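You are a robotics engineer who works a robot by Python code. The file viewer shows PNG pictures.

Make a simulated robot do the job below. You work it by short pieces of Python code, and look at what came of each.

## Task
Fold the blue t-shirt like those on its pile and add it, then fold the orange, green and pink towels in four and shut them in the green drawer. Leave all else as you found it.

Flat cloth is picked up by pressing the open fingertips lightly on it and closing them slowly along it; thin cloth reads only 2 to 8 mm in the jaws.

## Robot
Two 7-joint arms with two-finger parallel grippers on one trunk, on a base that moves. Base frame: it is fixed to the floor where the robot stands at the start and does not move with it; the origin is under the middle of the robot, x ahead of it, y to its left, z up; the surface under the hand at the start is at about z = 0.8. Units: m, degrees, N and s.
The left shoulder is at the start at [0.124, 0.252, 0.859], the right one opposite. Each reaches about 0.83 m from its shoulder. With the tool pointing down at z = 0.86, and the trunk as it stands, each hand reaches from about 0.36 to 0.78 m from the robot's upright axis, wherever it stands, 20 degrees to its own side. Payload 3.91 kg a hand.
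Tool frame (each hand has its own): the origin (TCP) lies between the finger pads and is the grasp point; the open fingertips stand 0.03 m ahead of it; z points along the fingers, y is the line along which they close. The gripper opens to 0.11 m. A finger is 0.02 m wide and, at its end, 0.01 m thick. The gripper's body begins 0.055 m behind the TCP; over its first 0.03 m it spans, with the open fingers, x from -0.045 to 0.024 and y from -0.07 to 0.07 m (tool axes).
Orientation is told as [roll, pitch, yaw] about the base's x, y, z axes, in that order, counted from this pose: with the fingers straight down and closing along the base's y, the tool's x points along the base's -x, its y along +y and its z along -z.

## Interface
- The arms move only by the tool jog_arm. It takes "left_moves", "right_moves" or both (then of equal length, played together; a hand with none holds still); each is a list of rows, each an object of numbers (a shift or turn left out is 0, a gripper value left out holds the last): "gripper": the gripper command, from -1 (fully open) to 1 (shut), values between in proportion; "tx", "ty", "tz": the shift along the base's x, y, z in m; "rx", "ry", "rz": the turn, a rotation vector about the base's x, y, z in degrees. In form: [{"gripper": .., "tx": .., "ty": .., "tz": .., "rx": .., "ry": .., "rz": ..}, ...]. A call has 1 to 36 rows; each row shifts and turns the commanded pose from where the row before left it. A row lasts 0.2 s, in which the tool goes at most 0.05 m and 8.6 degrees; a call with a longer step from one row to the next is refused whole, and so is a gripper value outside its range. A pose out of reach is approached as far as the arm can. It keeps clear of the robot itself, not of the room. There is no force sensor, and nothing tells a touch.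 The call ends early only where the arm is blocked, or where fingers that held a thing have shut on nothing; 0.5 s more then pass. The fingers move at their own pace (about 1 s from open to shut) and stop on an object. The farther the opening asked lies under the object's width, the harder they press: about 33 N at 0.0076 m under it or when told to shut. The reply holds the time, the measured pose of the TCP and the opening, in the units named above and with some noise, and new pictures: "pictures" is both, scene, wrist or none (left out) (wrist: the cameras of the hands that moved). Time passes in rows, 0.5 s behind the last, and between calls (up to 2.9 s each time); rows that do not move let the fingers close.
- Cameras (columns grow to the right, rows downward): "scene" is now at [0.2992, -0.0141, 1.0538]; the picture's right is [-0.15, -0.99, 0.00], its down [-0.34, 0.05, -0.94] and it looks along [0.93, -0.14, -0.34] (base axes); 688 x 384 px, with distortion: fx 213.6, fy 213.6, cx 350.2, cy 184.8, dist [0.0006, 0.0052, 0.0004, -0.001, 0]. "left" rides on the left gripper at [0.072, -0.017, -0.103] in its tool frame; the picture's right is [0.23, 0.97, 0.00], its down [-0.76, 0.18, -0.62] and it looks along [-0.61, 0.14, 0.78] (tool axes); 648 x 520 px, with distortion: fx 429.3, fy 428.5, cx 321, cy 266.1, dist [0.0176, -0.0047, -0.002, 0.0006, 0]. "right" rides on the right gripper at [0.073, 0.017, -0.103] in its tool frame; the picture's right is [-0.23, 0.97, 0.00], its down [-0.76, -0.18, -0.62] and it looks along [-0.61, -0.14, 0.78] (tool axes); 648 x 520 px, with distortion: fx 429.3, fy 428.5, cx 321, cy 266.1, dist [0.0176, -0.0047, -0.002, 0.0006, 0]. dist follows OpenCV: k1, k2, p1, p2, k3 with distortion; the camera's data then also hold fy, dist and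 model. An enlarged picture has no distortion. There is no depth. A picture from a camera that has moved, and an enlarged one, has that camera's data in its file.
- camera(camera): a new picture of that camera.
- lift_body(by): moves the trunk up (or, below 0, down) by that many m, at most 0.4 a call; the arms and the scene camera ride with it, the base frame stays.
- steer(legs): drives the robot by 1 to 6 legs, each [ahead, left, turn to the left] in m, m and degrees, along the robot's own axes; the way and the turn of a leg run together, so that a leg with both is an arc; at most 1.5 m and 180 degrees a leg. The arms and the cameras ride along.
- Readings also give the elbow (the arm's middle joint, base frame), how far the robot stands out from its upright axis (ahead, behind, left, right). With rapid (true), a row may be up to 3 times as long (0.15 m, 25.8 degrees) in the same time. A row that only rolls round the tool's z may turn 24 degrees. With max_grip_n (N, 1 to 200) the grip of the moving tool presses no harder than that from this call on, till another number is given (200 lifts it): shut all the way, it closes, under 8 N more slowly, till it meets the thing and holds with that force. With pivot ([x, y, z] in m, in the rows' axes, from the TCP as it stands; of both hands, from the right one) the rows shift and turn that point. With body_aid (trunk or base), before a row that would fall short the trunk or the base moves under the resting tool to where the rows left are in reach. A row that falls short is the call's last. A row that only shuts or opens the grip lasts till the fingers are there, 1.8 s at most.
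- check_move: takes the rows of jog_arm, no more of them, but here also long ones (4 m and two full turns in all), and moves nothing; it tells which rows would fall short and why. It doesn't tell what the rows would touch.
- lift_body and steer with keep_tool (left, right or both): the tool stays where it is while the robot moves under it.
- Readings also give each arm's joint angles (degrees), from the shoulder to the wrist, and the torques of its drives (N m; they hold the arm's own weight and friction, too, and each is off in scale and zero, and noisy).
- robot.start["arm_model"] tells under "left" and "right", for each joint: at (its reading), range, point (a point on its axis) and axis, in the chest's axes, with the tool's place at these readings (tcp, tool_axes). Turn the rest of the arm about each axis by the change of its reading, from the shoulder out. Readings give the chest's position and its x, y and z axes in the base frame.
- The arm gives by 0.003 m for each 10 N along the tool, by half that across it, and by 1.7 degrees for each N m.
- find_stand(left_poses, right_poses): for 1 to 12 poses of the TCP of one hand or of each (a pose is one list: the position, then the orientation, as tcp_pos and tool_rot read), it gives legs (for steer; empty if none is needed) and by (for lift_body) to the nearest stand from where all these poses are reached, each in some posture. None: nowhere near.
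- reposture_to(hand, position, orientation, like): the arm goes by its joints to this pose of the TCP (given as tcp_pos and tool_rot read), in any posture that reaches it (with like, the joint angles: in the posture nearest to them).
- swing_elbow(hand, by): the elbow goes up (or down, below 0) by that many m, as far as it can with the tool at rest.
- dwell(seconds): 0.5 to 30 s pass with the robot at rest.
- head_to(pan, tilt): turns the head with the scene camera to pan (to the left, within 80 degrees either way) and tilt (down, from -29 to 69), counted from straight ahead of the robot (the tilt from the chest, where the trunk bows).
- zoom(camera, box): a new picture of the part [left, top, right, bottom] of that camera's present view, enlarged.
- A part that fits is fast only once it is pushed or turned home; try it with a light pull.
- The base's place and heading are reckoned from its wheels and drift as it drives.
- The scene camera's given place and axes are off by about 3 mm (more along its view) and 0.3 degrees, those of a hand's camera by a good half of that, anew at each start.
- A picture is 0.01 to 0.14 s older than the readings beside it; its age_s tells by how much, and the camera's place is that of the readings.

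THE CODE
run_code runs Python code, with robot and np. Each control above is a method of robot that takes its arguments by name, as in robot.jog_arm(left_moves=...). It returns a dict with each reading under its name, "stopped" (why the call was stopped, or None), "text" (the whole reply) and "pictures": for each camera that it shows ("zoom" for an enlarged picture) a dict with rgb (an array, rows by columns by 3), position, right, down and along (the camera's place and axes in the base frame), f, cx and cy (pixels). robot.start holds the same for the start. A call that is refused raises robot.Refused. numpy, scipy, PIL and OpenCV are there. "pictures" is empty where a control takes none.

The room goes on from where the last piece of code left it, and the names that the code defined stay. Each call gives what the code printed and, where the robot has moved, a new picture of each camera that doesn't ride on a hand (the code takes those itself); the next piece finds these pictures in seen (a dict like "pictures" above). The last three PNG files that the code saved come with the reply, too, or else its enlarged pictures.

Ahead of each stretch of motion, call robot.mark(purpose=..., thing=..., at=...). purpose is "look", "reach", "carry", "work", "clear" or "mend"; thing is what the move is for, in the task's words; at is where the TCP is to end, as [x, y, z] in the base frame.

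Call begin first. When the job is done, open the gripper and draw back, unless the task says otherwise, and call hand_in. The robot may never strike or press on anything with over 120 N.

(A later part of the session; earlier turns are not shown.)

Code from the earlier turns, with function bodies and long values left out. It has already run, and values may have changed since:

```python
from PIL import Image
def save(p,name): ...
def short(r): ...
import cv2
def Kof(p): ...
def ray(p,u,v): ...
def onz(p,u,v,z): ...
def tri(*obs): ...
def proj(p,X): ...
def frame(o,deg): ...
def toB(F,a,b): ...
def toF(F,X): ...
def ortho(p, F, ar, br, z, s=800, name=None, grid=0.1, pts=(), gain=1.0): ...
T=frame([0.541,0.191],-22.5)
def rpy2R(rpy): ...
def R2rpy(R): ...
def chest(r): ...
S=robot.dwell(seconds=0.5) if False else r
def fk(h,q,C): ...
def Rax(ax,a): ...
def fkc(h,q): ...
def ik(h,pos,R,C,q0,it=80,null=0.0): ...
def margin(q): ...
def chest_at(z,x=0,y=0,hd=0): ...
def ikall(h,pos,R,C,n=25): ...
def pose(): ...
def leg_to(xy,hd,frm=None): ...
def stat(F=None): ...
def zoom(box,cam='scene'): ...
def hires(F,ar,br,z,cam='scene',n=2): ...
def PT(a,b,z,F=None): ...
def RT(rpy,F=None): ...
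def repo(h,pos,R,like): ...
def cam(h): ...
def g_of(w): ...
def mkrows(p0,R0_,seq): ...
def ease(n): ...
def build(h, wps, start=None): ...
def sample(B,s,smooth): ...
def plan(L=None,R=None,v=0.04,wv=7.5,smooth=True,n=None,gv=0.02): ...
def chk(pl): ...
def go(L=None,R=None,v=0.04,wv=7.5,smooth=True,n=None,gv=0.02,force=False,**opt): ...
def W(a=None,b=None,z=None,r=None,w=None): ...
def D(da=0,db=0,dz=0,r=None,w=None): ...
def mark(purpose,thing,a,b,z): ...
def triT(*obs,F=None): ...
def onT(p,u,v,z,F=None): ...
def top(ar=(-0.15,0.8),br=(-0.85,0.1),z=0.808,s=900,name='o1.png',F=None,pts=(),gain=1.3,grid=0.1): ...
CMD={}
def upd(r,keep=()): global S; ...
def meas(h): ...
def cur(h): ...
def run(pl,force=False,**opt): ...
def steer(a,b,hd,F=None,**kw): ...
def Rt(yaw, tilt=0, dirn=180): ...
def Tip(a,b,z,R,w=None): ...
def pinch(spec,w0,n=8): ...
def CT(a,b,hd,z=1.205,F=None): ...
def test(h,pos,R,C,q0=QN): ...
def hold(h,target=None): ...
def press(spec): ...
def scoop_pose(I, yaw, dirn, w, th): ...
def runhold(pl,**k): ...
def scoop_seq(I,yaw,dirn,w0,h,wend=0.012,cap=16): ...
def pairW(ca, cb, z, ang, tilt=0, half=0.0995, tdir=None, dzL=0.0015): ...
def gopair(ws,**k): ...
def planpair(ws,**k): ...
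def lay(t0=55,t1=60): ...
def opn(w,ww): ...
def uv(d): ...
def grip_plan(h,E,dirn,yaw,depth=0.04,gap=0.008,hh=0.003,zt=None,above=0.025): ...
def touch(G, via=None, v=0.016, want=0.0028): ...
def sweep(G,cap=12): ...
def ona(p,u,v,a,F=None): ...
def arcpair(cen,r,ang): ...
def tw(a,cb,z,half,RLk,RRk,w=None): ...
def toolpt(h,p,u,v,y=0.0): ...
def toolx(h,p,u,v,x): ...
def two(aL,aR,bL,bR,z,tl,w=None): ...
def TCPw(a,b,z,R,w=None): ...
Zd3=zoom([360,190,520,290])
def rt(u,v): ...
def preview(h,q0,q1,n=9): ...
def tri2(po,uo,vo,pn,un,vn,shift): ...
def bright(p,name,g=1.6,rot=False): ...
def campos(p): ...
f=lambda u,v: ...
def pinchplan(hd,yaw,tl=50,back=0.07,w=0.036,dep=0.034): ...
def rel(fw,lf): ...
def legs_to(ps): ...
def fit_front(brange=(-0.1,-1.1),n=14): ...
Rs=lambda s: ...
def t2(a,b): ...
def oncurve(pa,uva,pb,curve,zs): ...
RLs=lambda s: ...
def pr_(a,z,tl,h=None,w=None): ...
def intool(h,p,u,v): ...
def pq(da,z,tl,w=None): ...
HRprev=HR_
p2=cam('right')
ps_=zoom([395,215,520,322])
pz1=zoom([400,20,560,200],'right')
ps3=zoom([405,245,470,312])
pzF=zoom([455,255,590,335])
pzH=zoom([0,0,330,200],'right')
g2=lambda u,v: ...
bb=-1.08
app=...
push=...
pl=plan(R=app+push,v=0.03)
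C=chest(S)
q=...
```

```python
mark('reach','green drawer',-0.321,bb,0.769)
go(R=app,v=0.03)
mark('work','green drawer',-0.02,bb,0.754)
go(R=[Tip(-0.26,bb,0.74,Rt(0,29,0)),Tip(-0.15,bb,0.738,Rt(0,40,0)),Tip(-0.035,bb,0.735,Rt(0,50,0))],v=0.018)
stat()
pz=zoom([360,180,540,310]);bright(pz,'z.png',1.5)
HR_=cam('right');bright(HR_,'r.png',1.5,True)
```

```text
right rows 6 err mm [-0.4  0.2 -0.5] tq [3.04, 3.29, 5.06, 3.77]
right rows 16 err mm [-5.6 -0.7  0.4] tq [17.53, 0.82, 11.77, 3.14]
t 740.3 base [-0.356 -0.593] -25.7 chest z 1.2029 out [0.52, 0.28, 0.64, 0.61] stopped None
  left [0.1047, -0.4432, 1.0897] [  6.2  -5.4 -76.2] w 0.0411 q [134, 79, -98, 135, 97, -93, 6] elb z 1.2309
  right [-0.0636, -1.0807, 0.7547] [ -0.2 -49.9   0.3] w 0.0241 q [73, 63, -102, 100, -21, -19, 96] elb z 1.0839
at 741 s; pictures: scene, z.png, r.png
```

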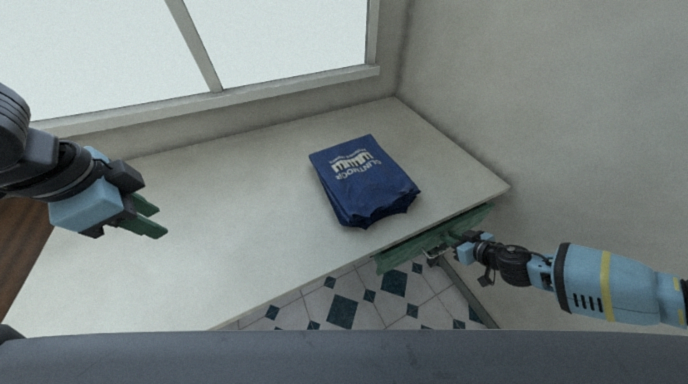

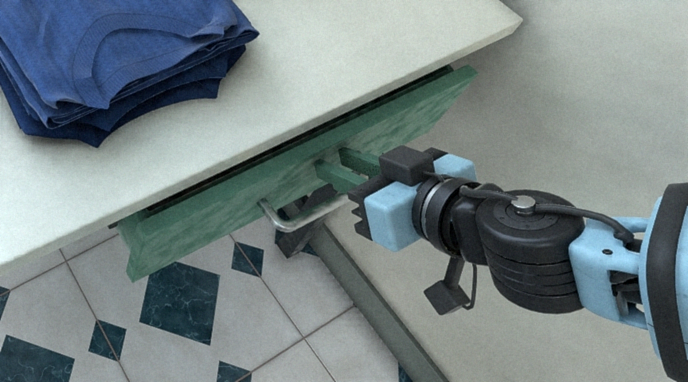

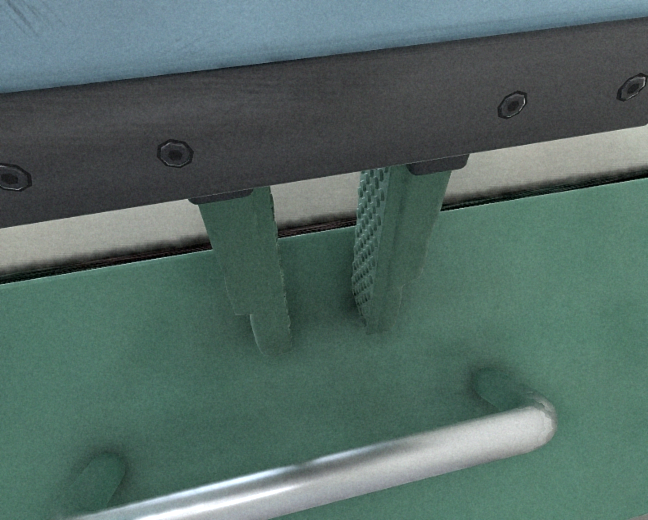

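```python
CMD['right']=(PT(*Tip(-0.035,bb,0.735,Rt(0,50,0))['p']),Rt(0,50,0))
runhold(plan(R=[Tip(0.002,bb,0.735,Rt(0,50,0))],v=0.007));stat()
print(S['right_joint torques'])
pz=zoom([360,180,540,310]);bright(pz,'z.png',1.5)
HR_=cam('right');bright(HR_,'r.png',1.5,True)
```

```text
right rows 7 err mm [-15.2  -0.8   0.1] tq [26.47, -2.8, 16.76, 2.64]
t 742.4 base [-0.356 -0.593] -25.8 chest z 1.2029 out [0.54, 0.28, 0.64, 0.6] stopped None
  left [0.1028, -0.4431, 1.0904] [  6.3  -5.4 -76.2] w 0.0411 q [134, 79, -98, 135, 97, -93, 6] elb z 1.2309
  right [-0.0362, -1.0808, 0.7544] [ -0.4 -49.6   0.4] w 0.0241 q [77, 59, -105, 97, -15, -19, 93] elb z 1.082
[26.47, -2.8, 16.76, 2.64, -1.07, -0.19, 0.08]
at 742 s; pictures: scene, z.png, r.png
```

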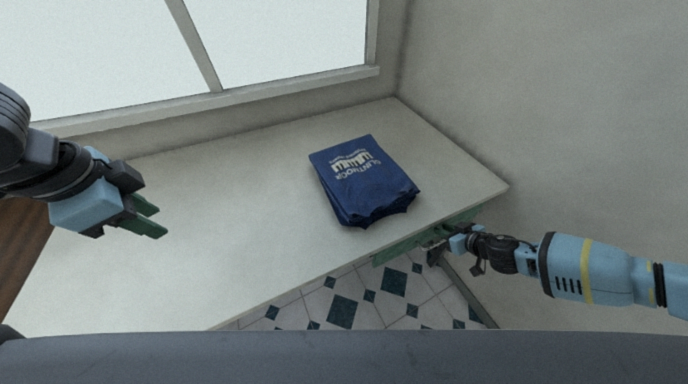

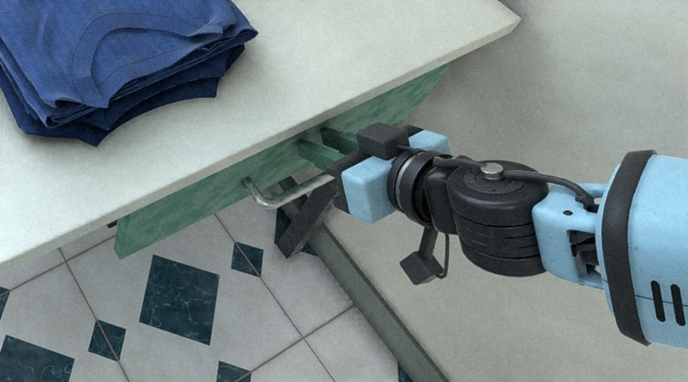

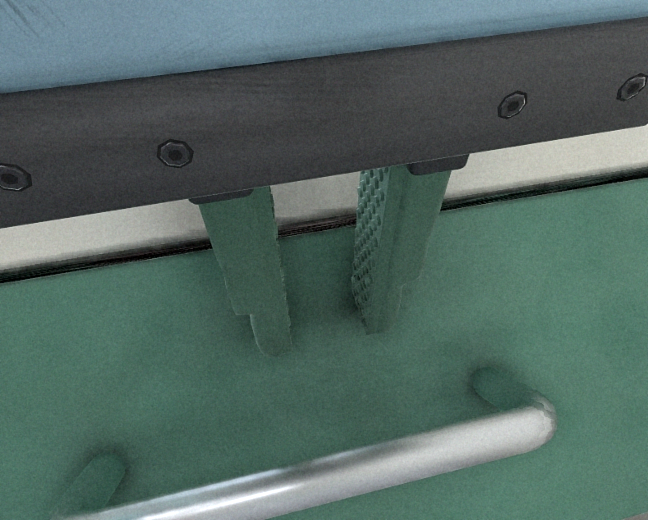

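```python
mark('clear','green drawer',-0.19,-1.0,0.95)
pl=plan(R=[Tip(-0.06,bb,0.745,Rt(0,48,0),0.03),Tip(-0.13,-1.055,0.82,Rt(-3,32,0),0.065),W(-0.18,-1.0,0.95,Rt(-10,10,0),0.10)],v=0.035)
print(chk(pl));run(pl);stat()
pz=zoom([350,180,530,310]);bright(pz,'z.png',1.5)
HR_=cam('right');bright(HR_,'r.png',1.4,True)
ims=[]
for n in ('Zd','Zd2','Zd3','Zd4','Zd5','HR7'):
    q_=globals()[n];print(n,campos(q_))
    ims.append(cv2.resize(np.clip(np.asarray(q_['rgb'])*1.3,0,255).astype(np.uint8),(688,384)))
Image.fromarray(np.vstack([np.hstack(ims[0:2]),np.hstack(ims[2:4]),np.hstack(ims[4:6])])).save('o.png')
```

```text
every row is in reach
right rows 10 err mm [-0.6  0.3 -0.1] tq [10.47, -1.84, 7.96, 0.94]
t 745.0 base [-0.356 -0.593] -25.7 chest z 1.203 out [0.4, 0.28, 0.64, 0.64] stopped None
  left [0.1056, -0.4434, 1.0891] [  6.2  -5.3 -76.2] w 0.0411 q [134, 79, -98, 135, 97, -93, 6] elb z 1.2311
  right [-0.1806, -0.9997, 0.9499] [  1.8 -10.3  -9.9] w 0.1004 q [119, 76, -114, 141, 72, -71, 52] elb z 1.2011
Zd [-0.371 -0.431  1.377]
Zd2 [-0.245 -0.633  1.373]
Zd3 [-0.207 -0.65   1.375]
Zd4 [-0.206 -0.651  1.373]
Zd5 [-0.205 -0.651  1.373]
HR7 [-0.174 -1.144  0.772]
at 745 s; pictures: scene, z.png, r.png, o.png
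```

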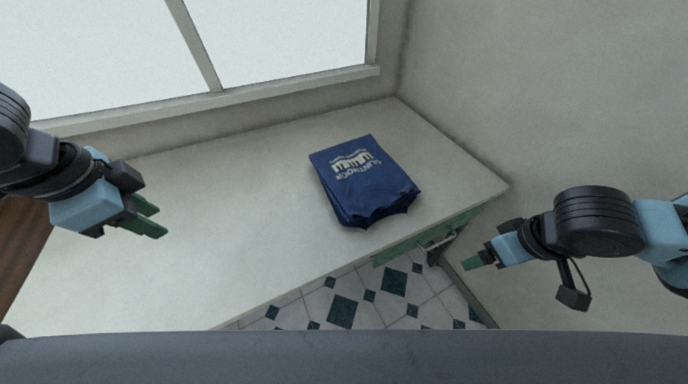

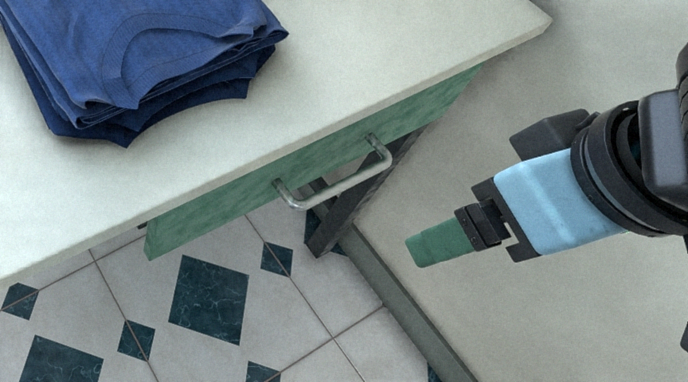

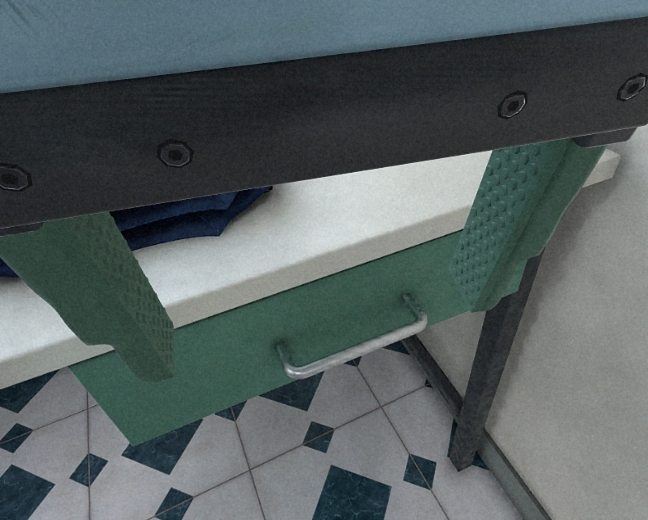

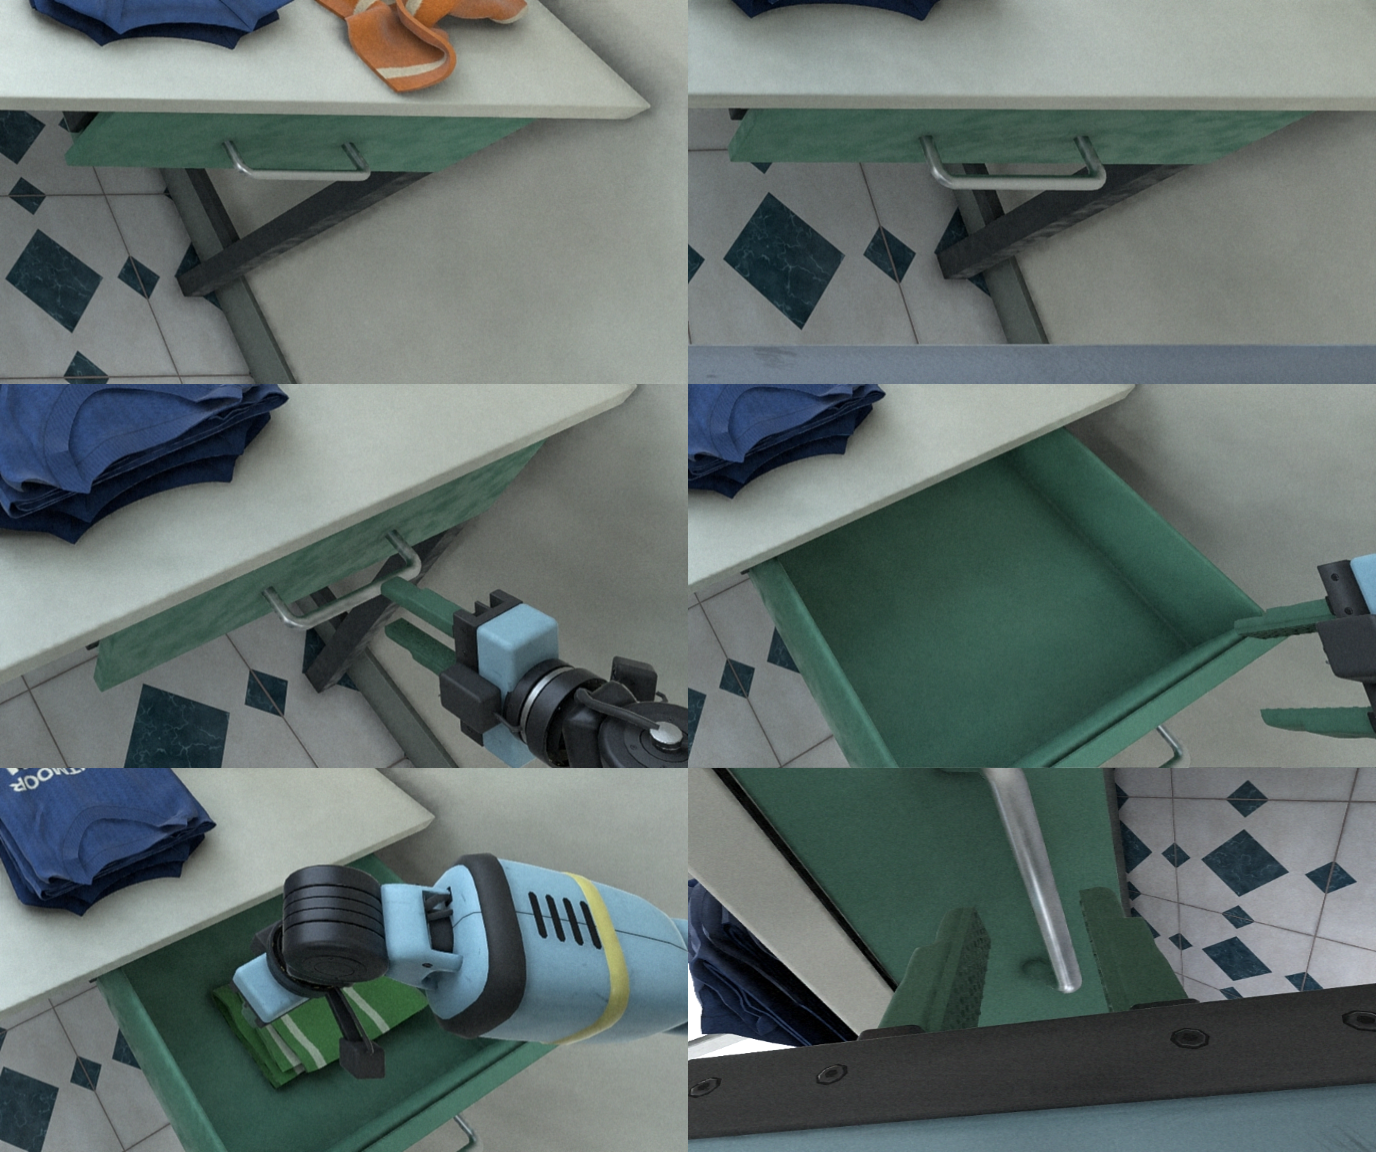

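```python
def gap(p,corner,e1,e2):
    c=onT(p,*corner,0.63);a=onT(p,*e1,0.803);b=onT(p,*e2,0.803);d=(b-a)/np.linalg.norm(b-a);n=np.array([-d[1],d[0]]);return round(float((c-a)@n),4)
print('before',gap(Zd3,(101,307),(60,262),(560,32)),'now',gap(pz,(150,260),(60,254),(500,46)))
mark('clear','green drawer',0.106,-0.443,1.089)
go(L=[D(0,0,0,w=0.10)],n=3)
pz=zoom([295,125,435,240]);bright(pz,'z.png',1.4);stat()
```

```text
before 0.0088 now 0.0104
left rows 3 err mm [0.2 0.1 0. ] tq [9.09, -5.12, 5.74, -1.38]
t 746.4 base [-0.356 -0.593] -25.7 chest z 1.203 out [0.41, 0.28, 0.64, 0.64] stopped None
  left [0.1058, -0.4433, 1.0891] [  6.2  -5.3 -76.2] w 0.1001 q [134, 79, -98, 135, 97, -93, 6] elb z 1.2311
  right [-0.1803, -0.9998, 0.9497] [  1.8 -10.4  -9.9] w 0.1004 q [119, 76, -114, 141, 72, -71, 52] elb z 1.2011
at 746 s; pictures: scene, z.png
```

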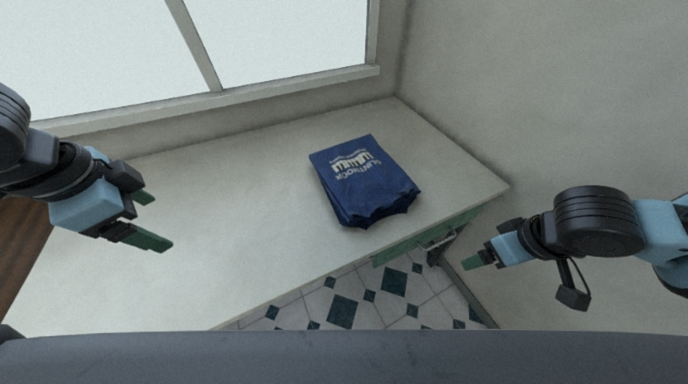

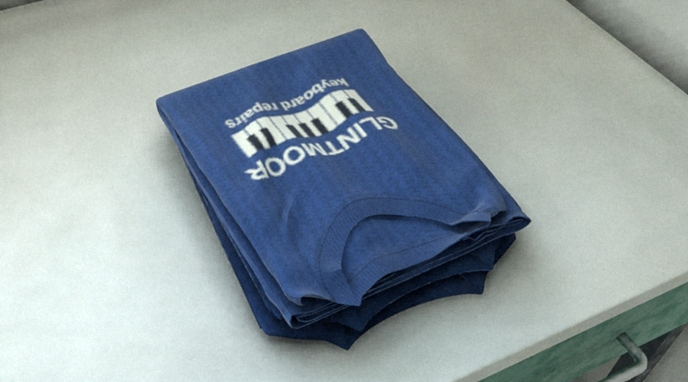

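Request:
hand_in()

```text
Handed in.
```

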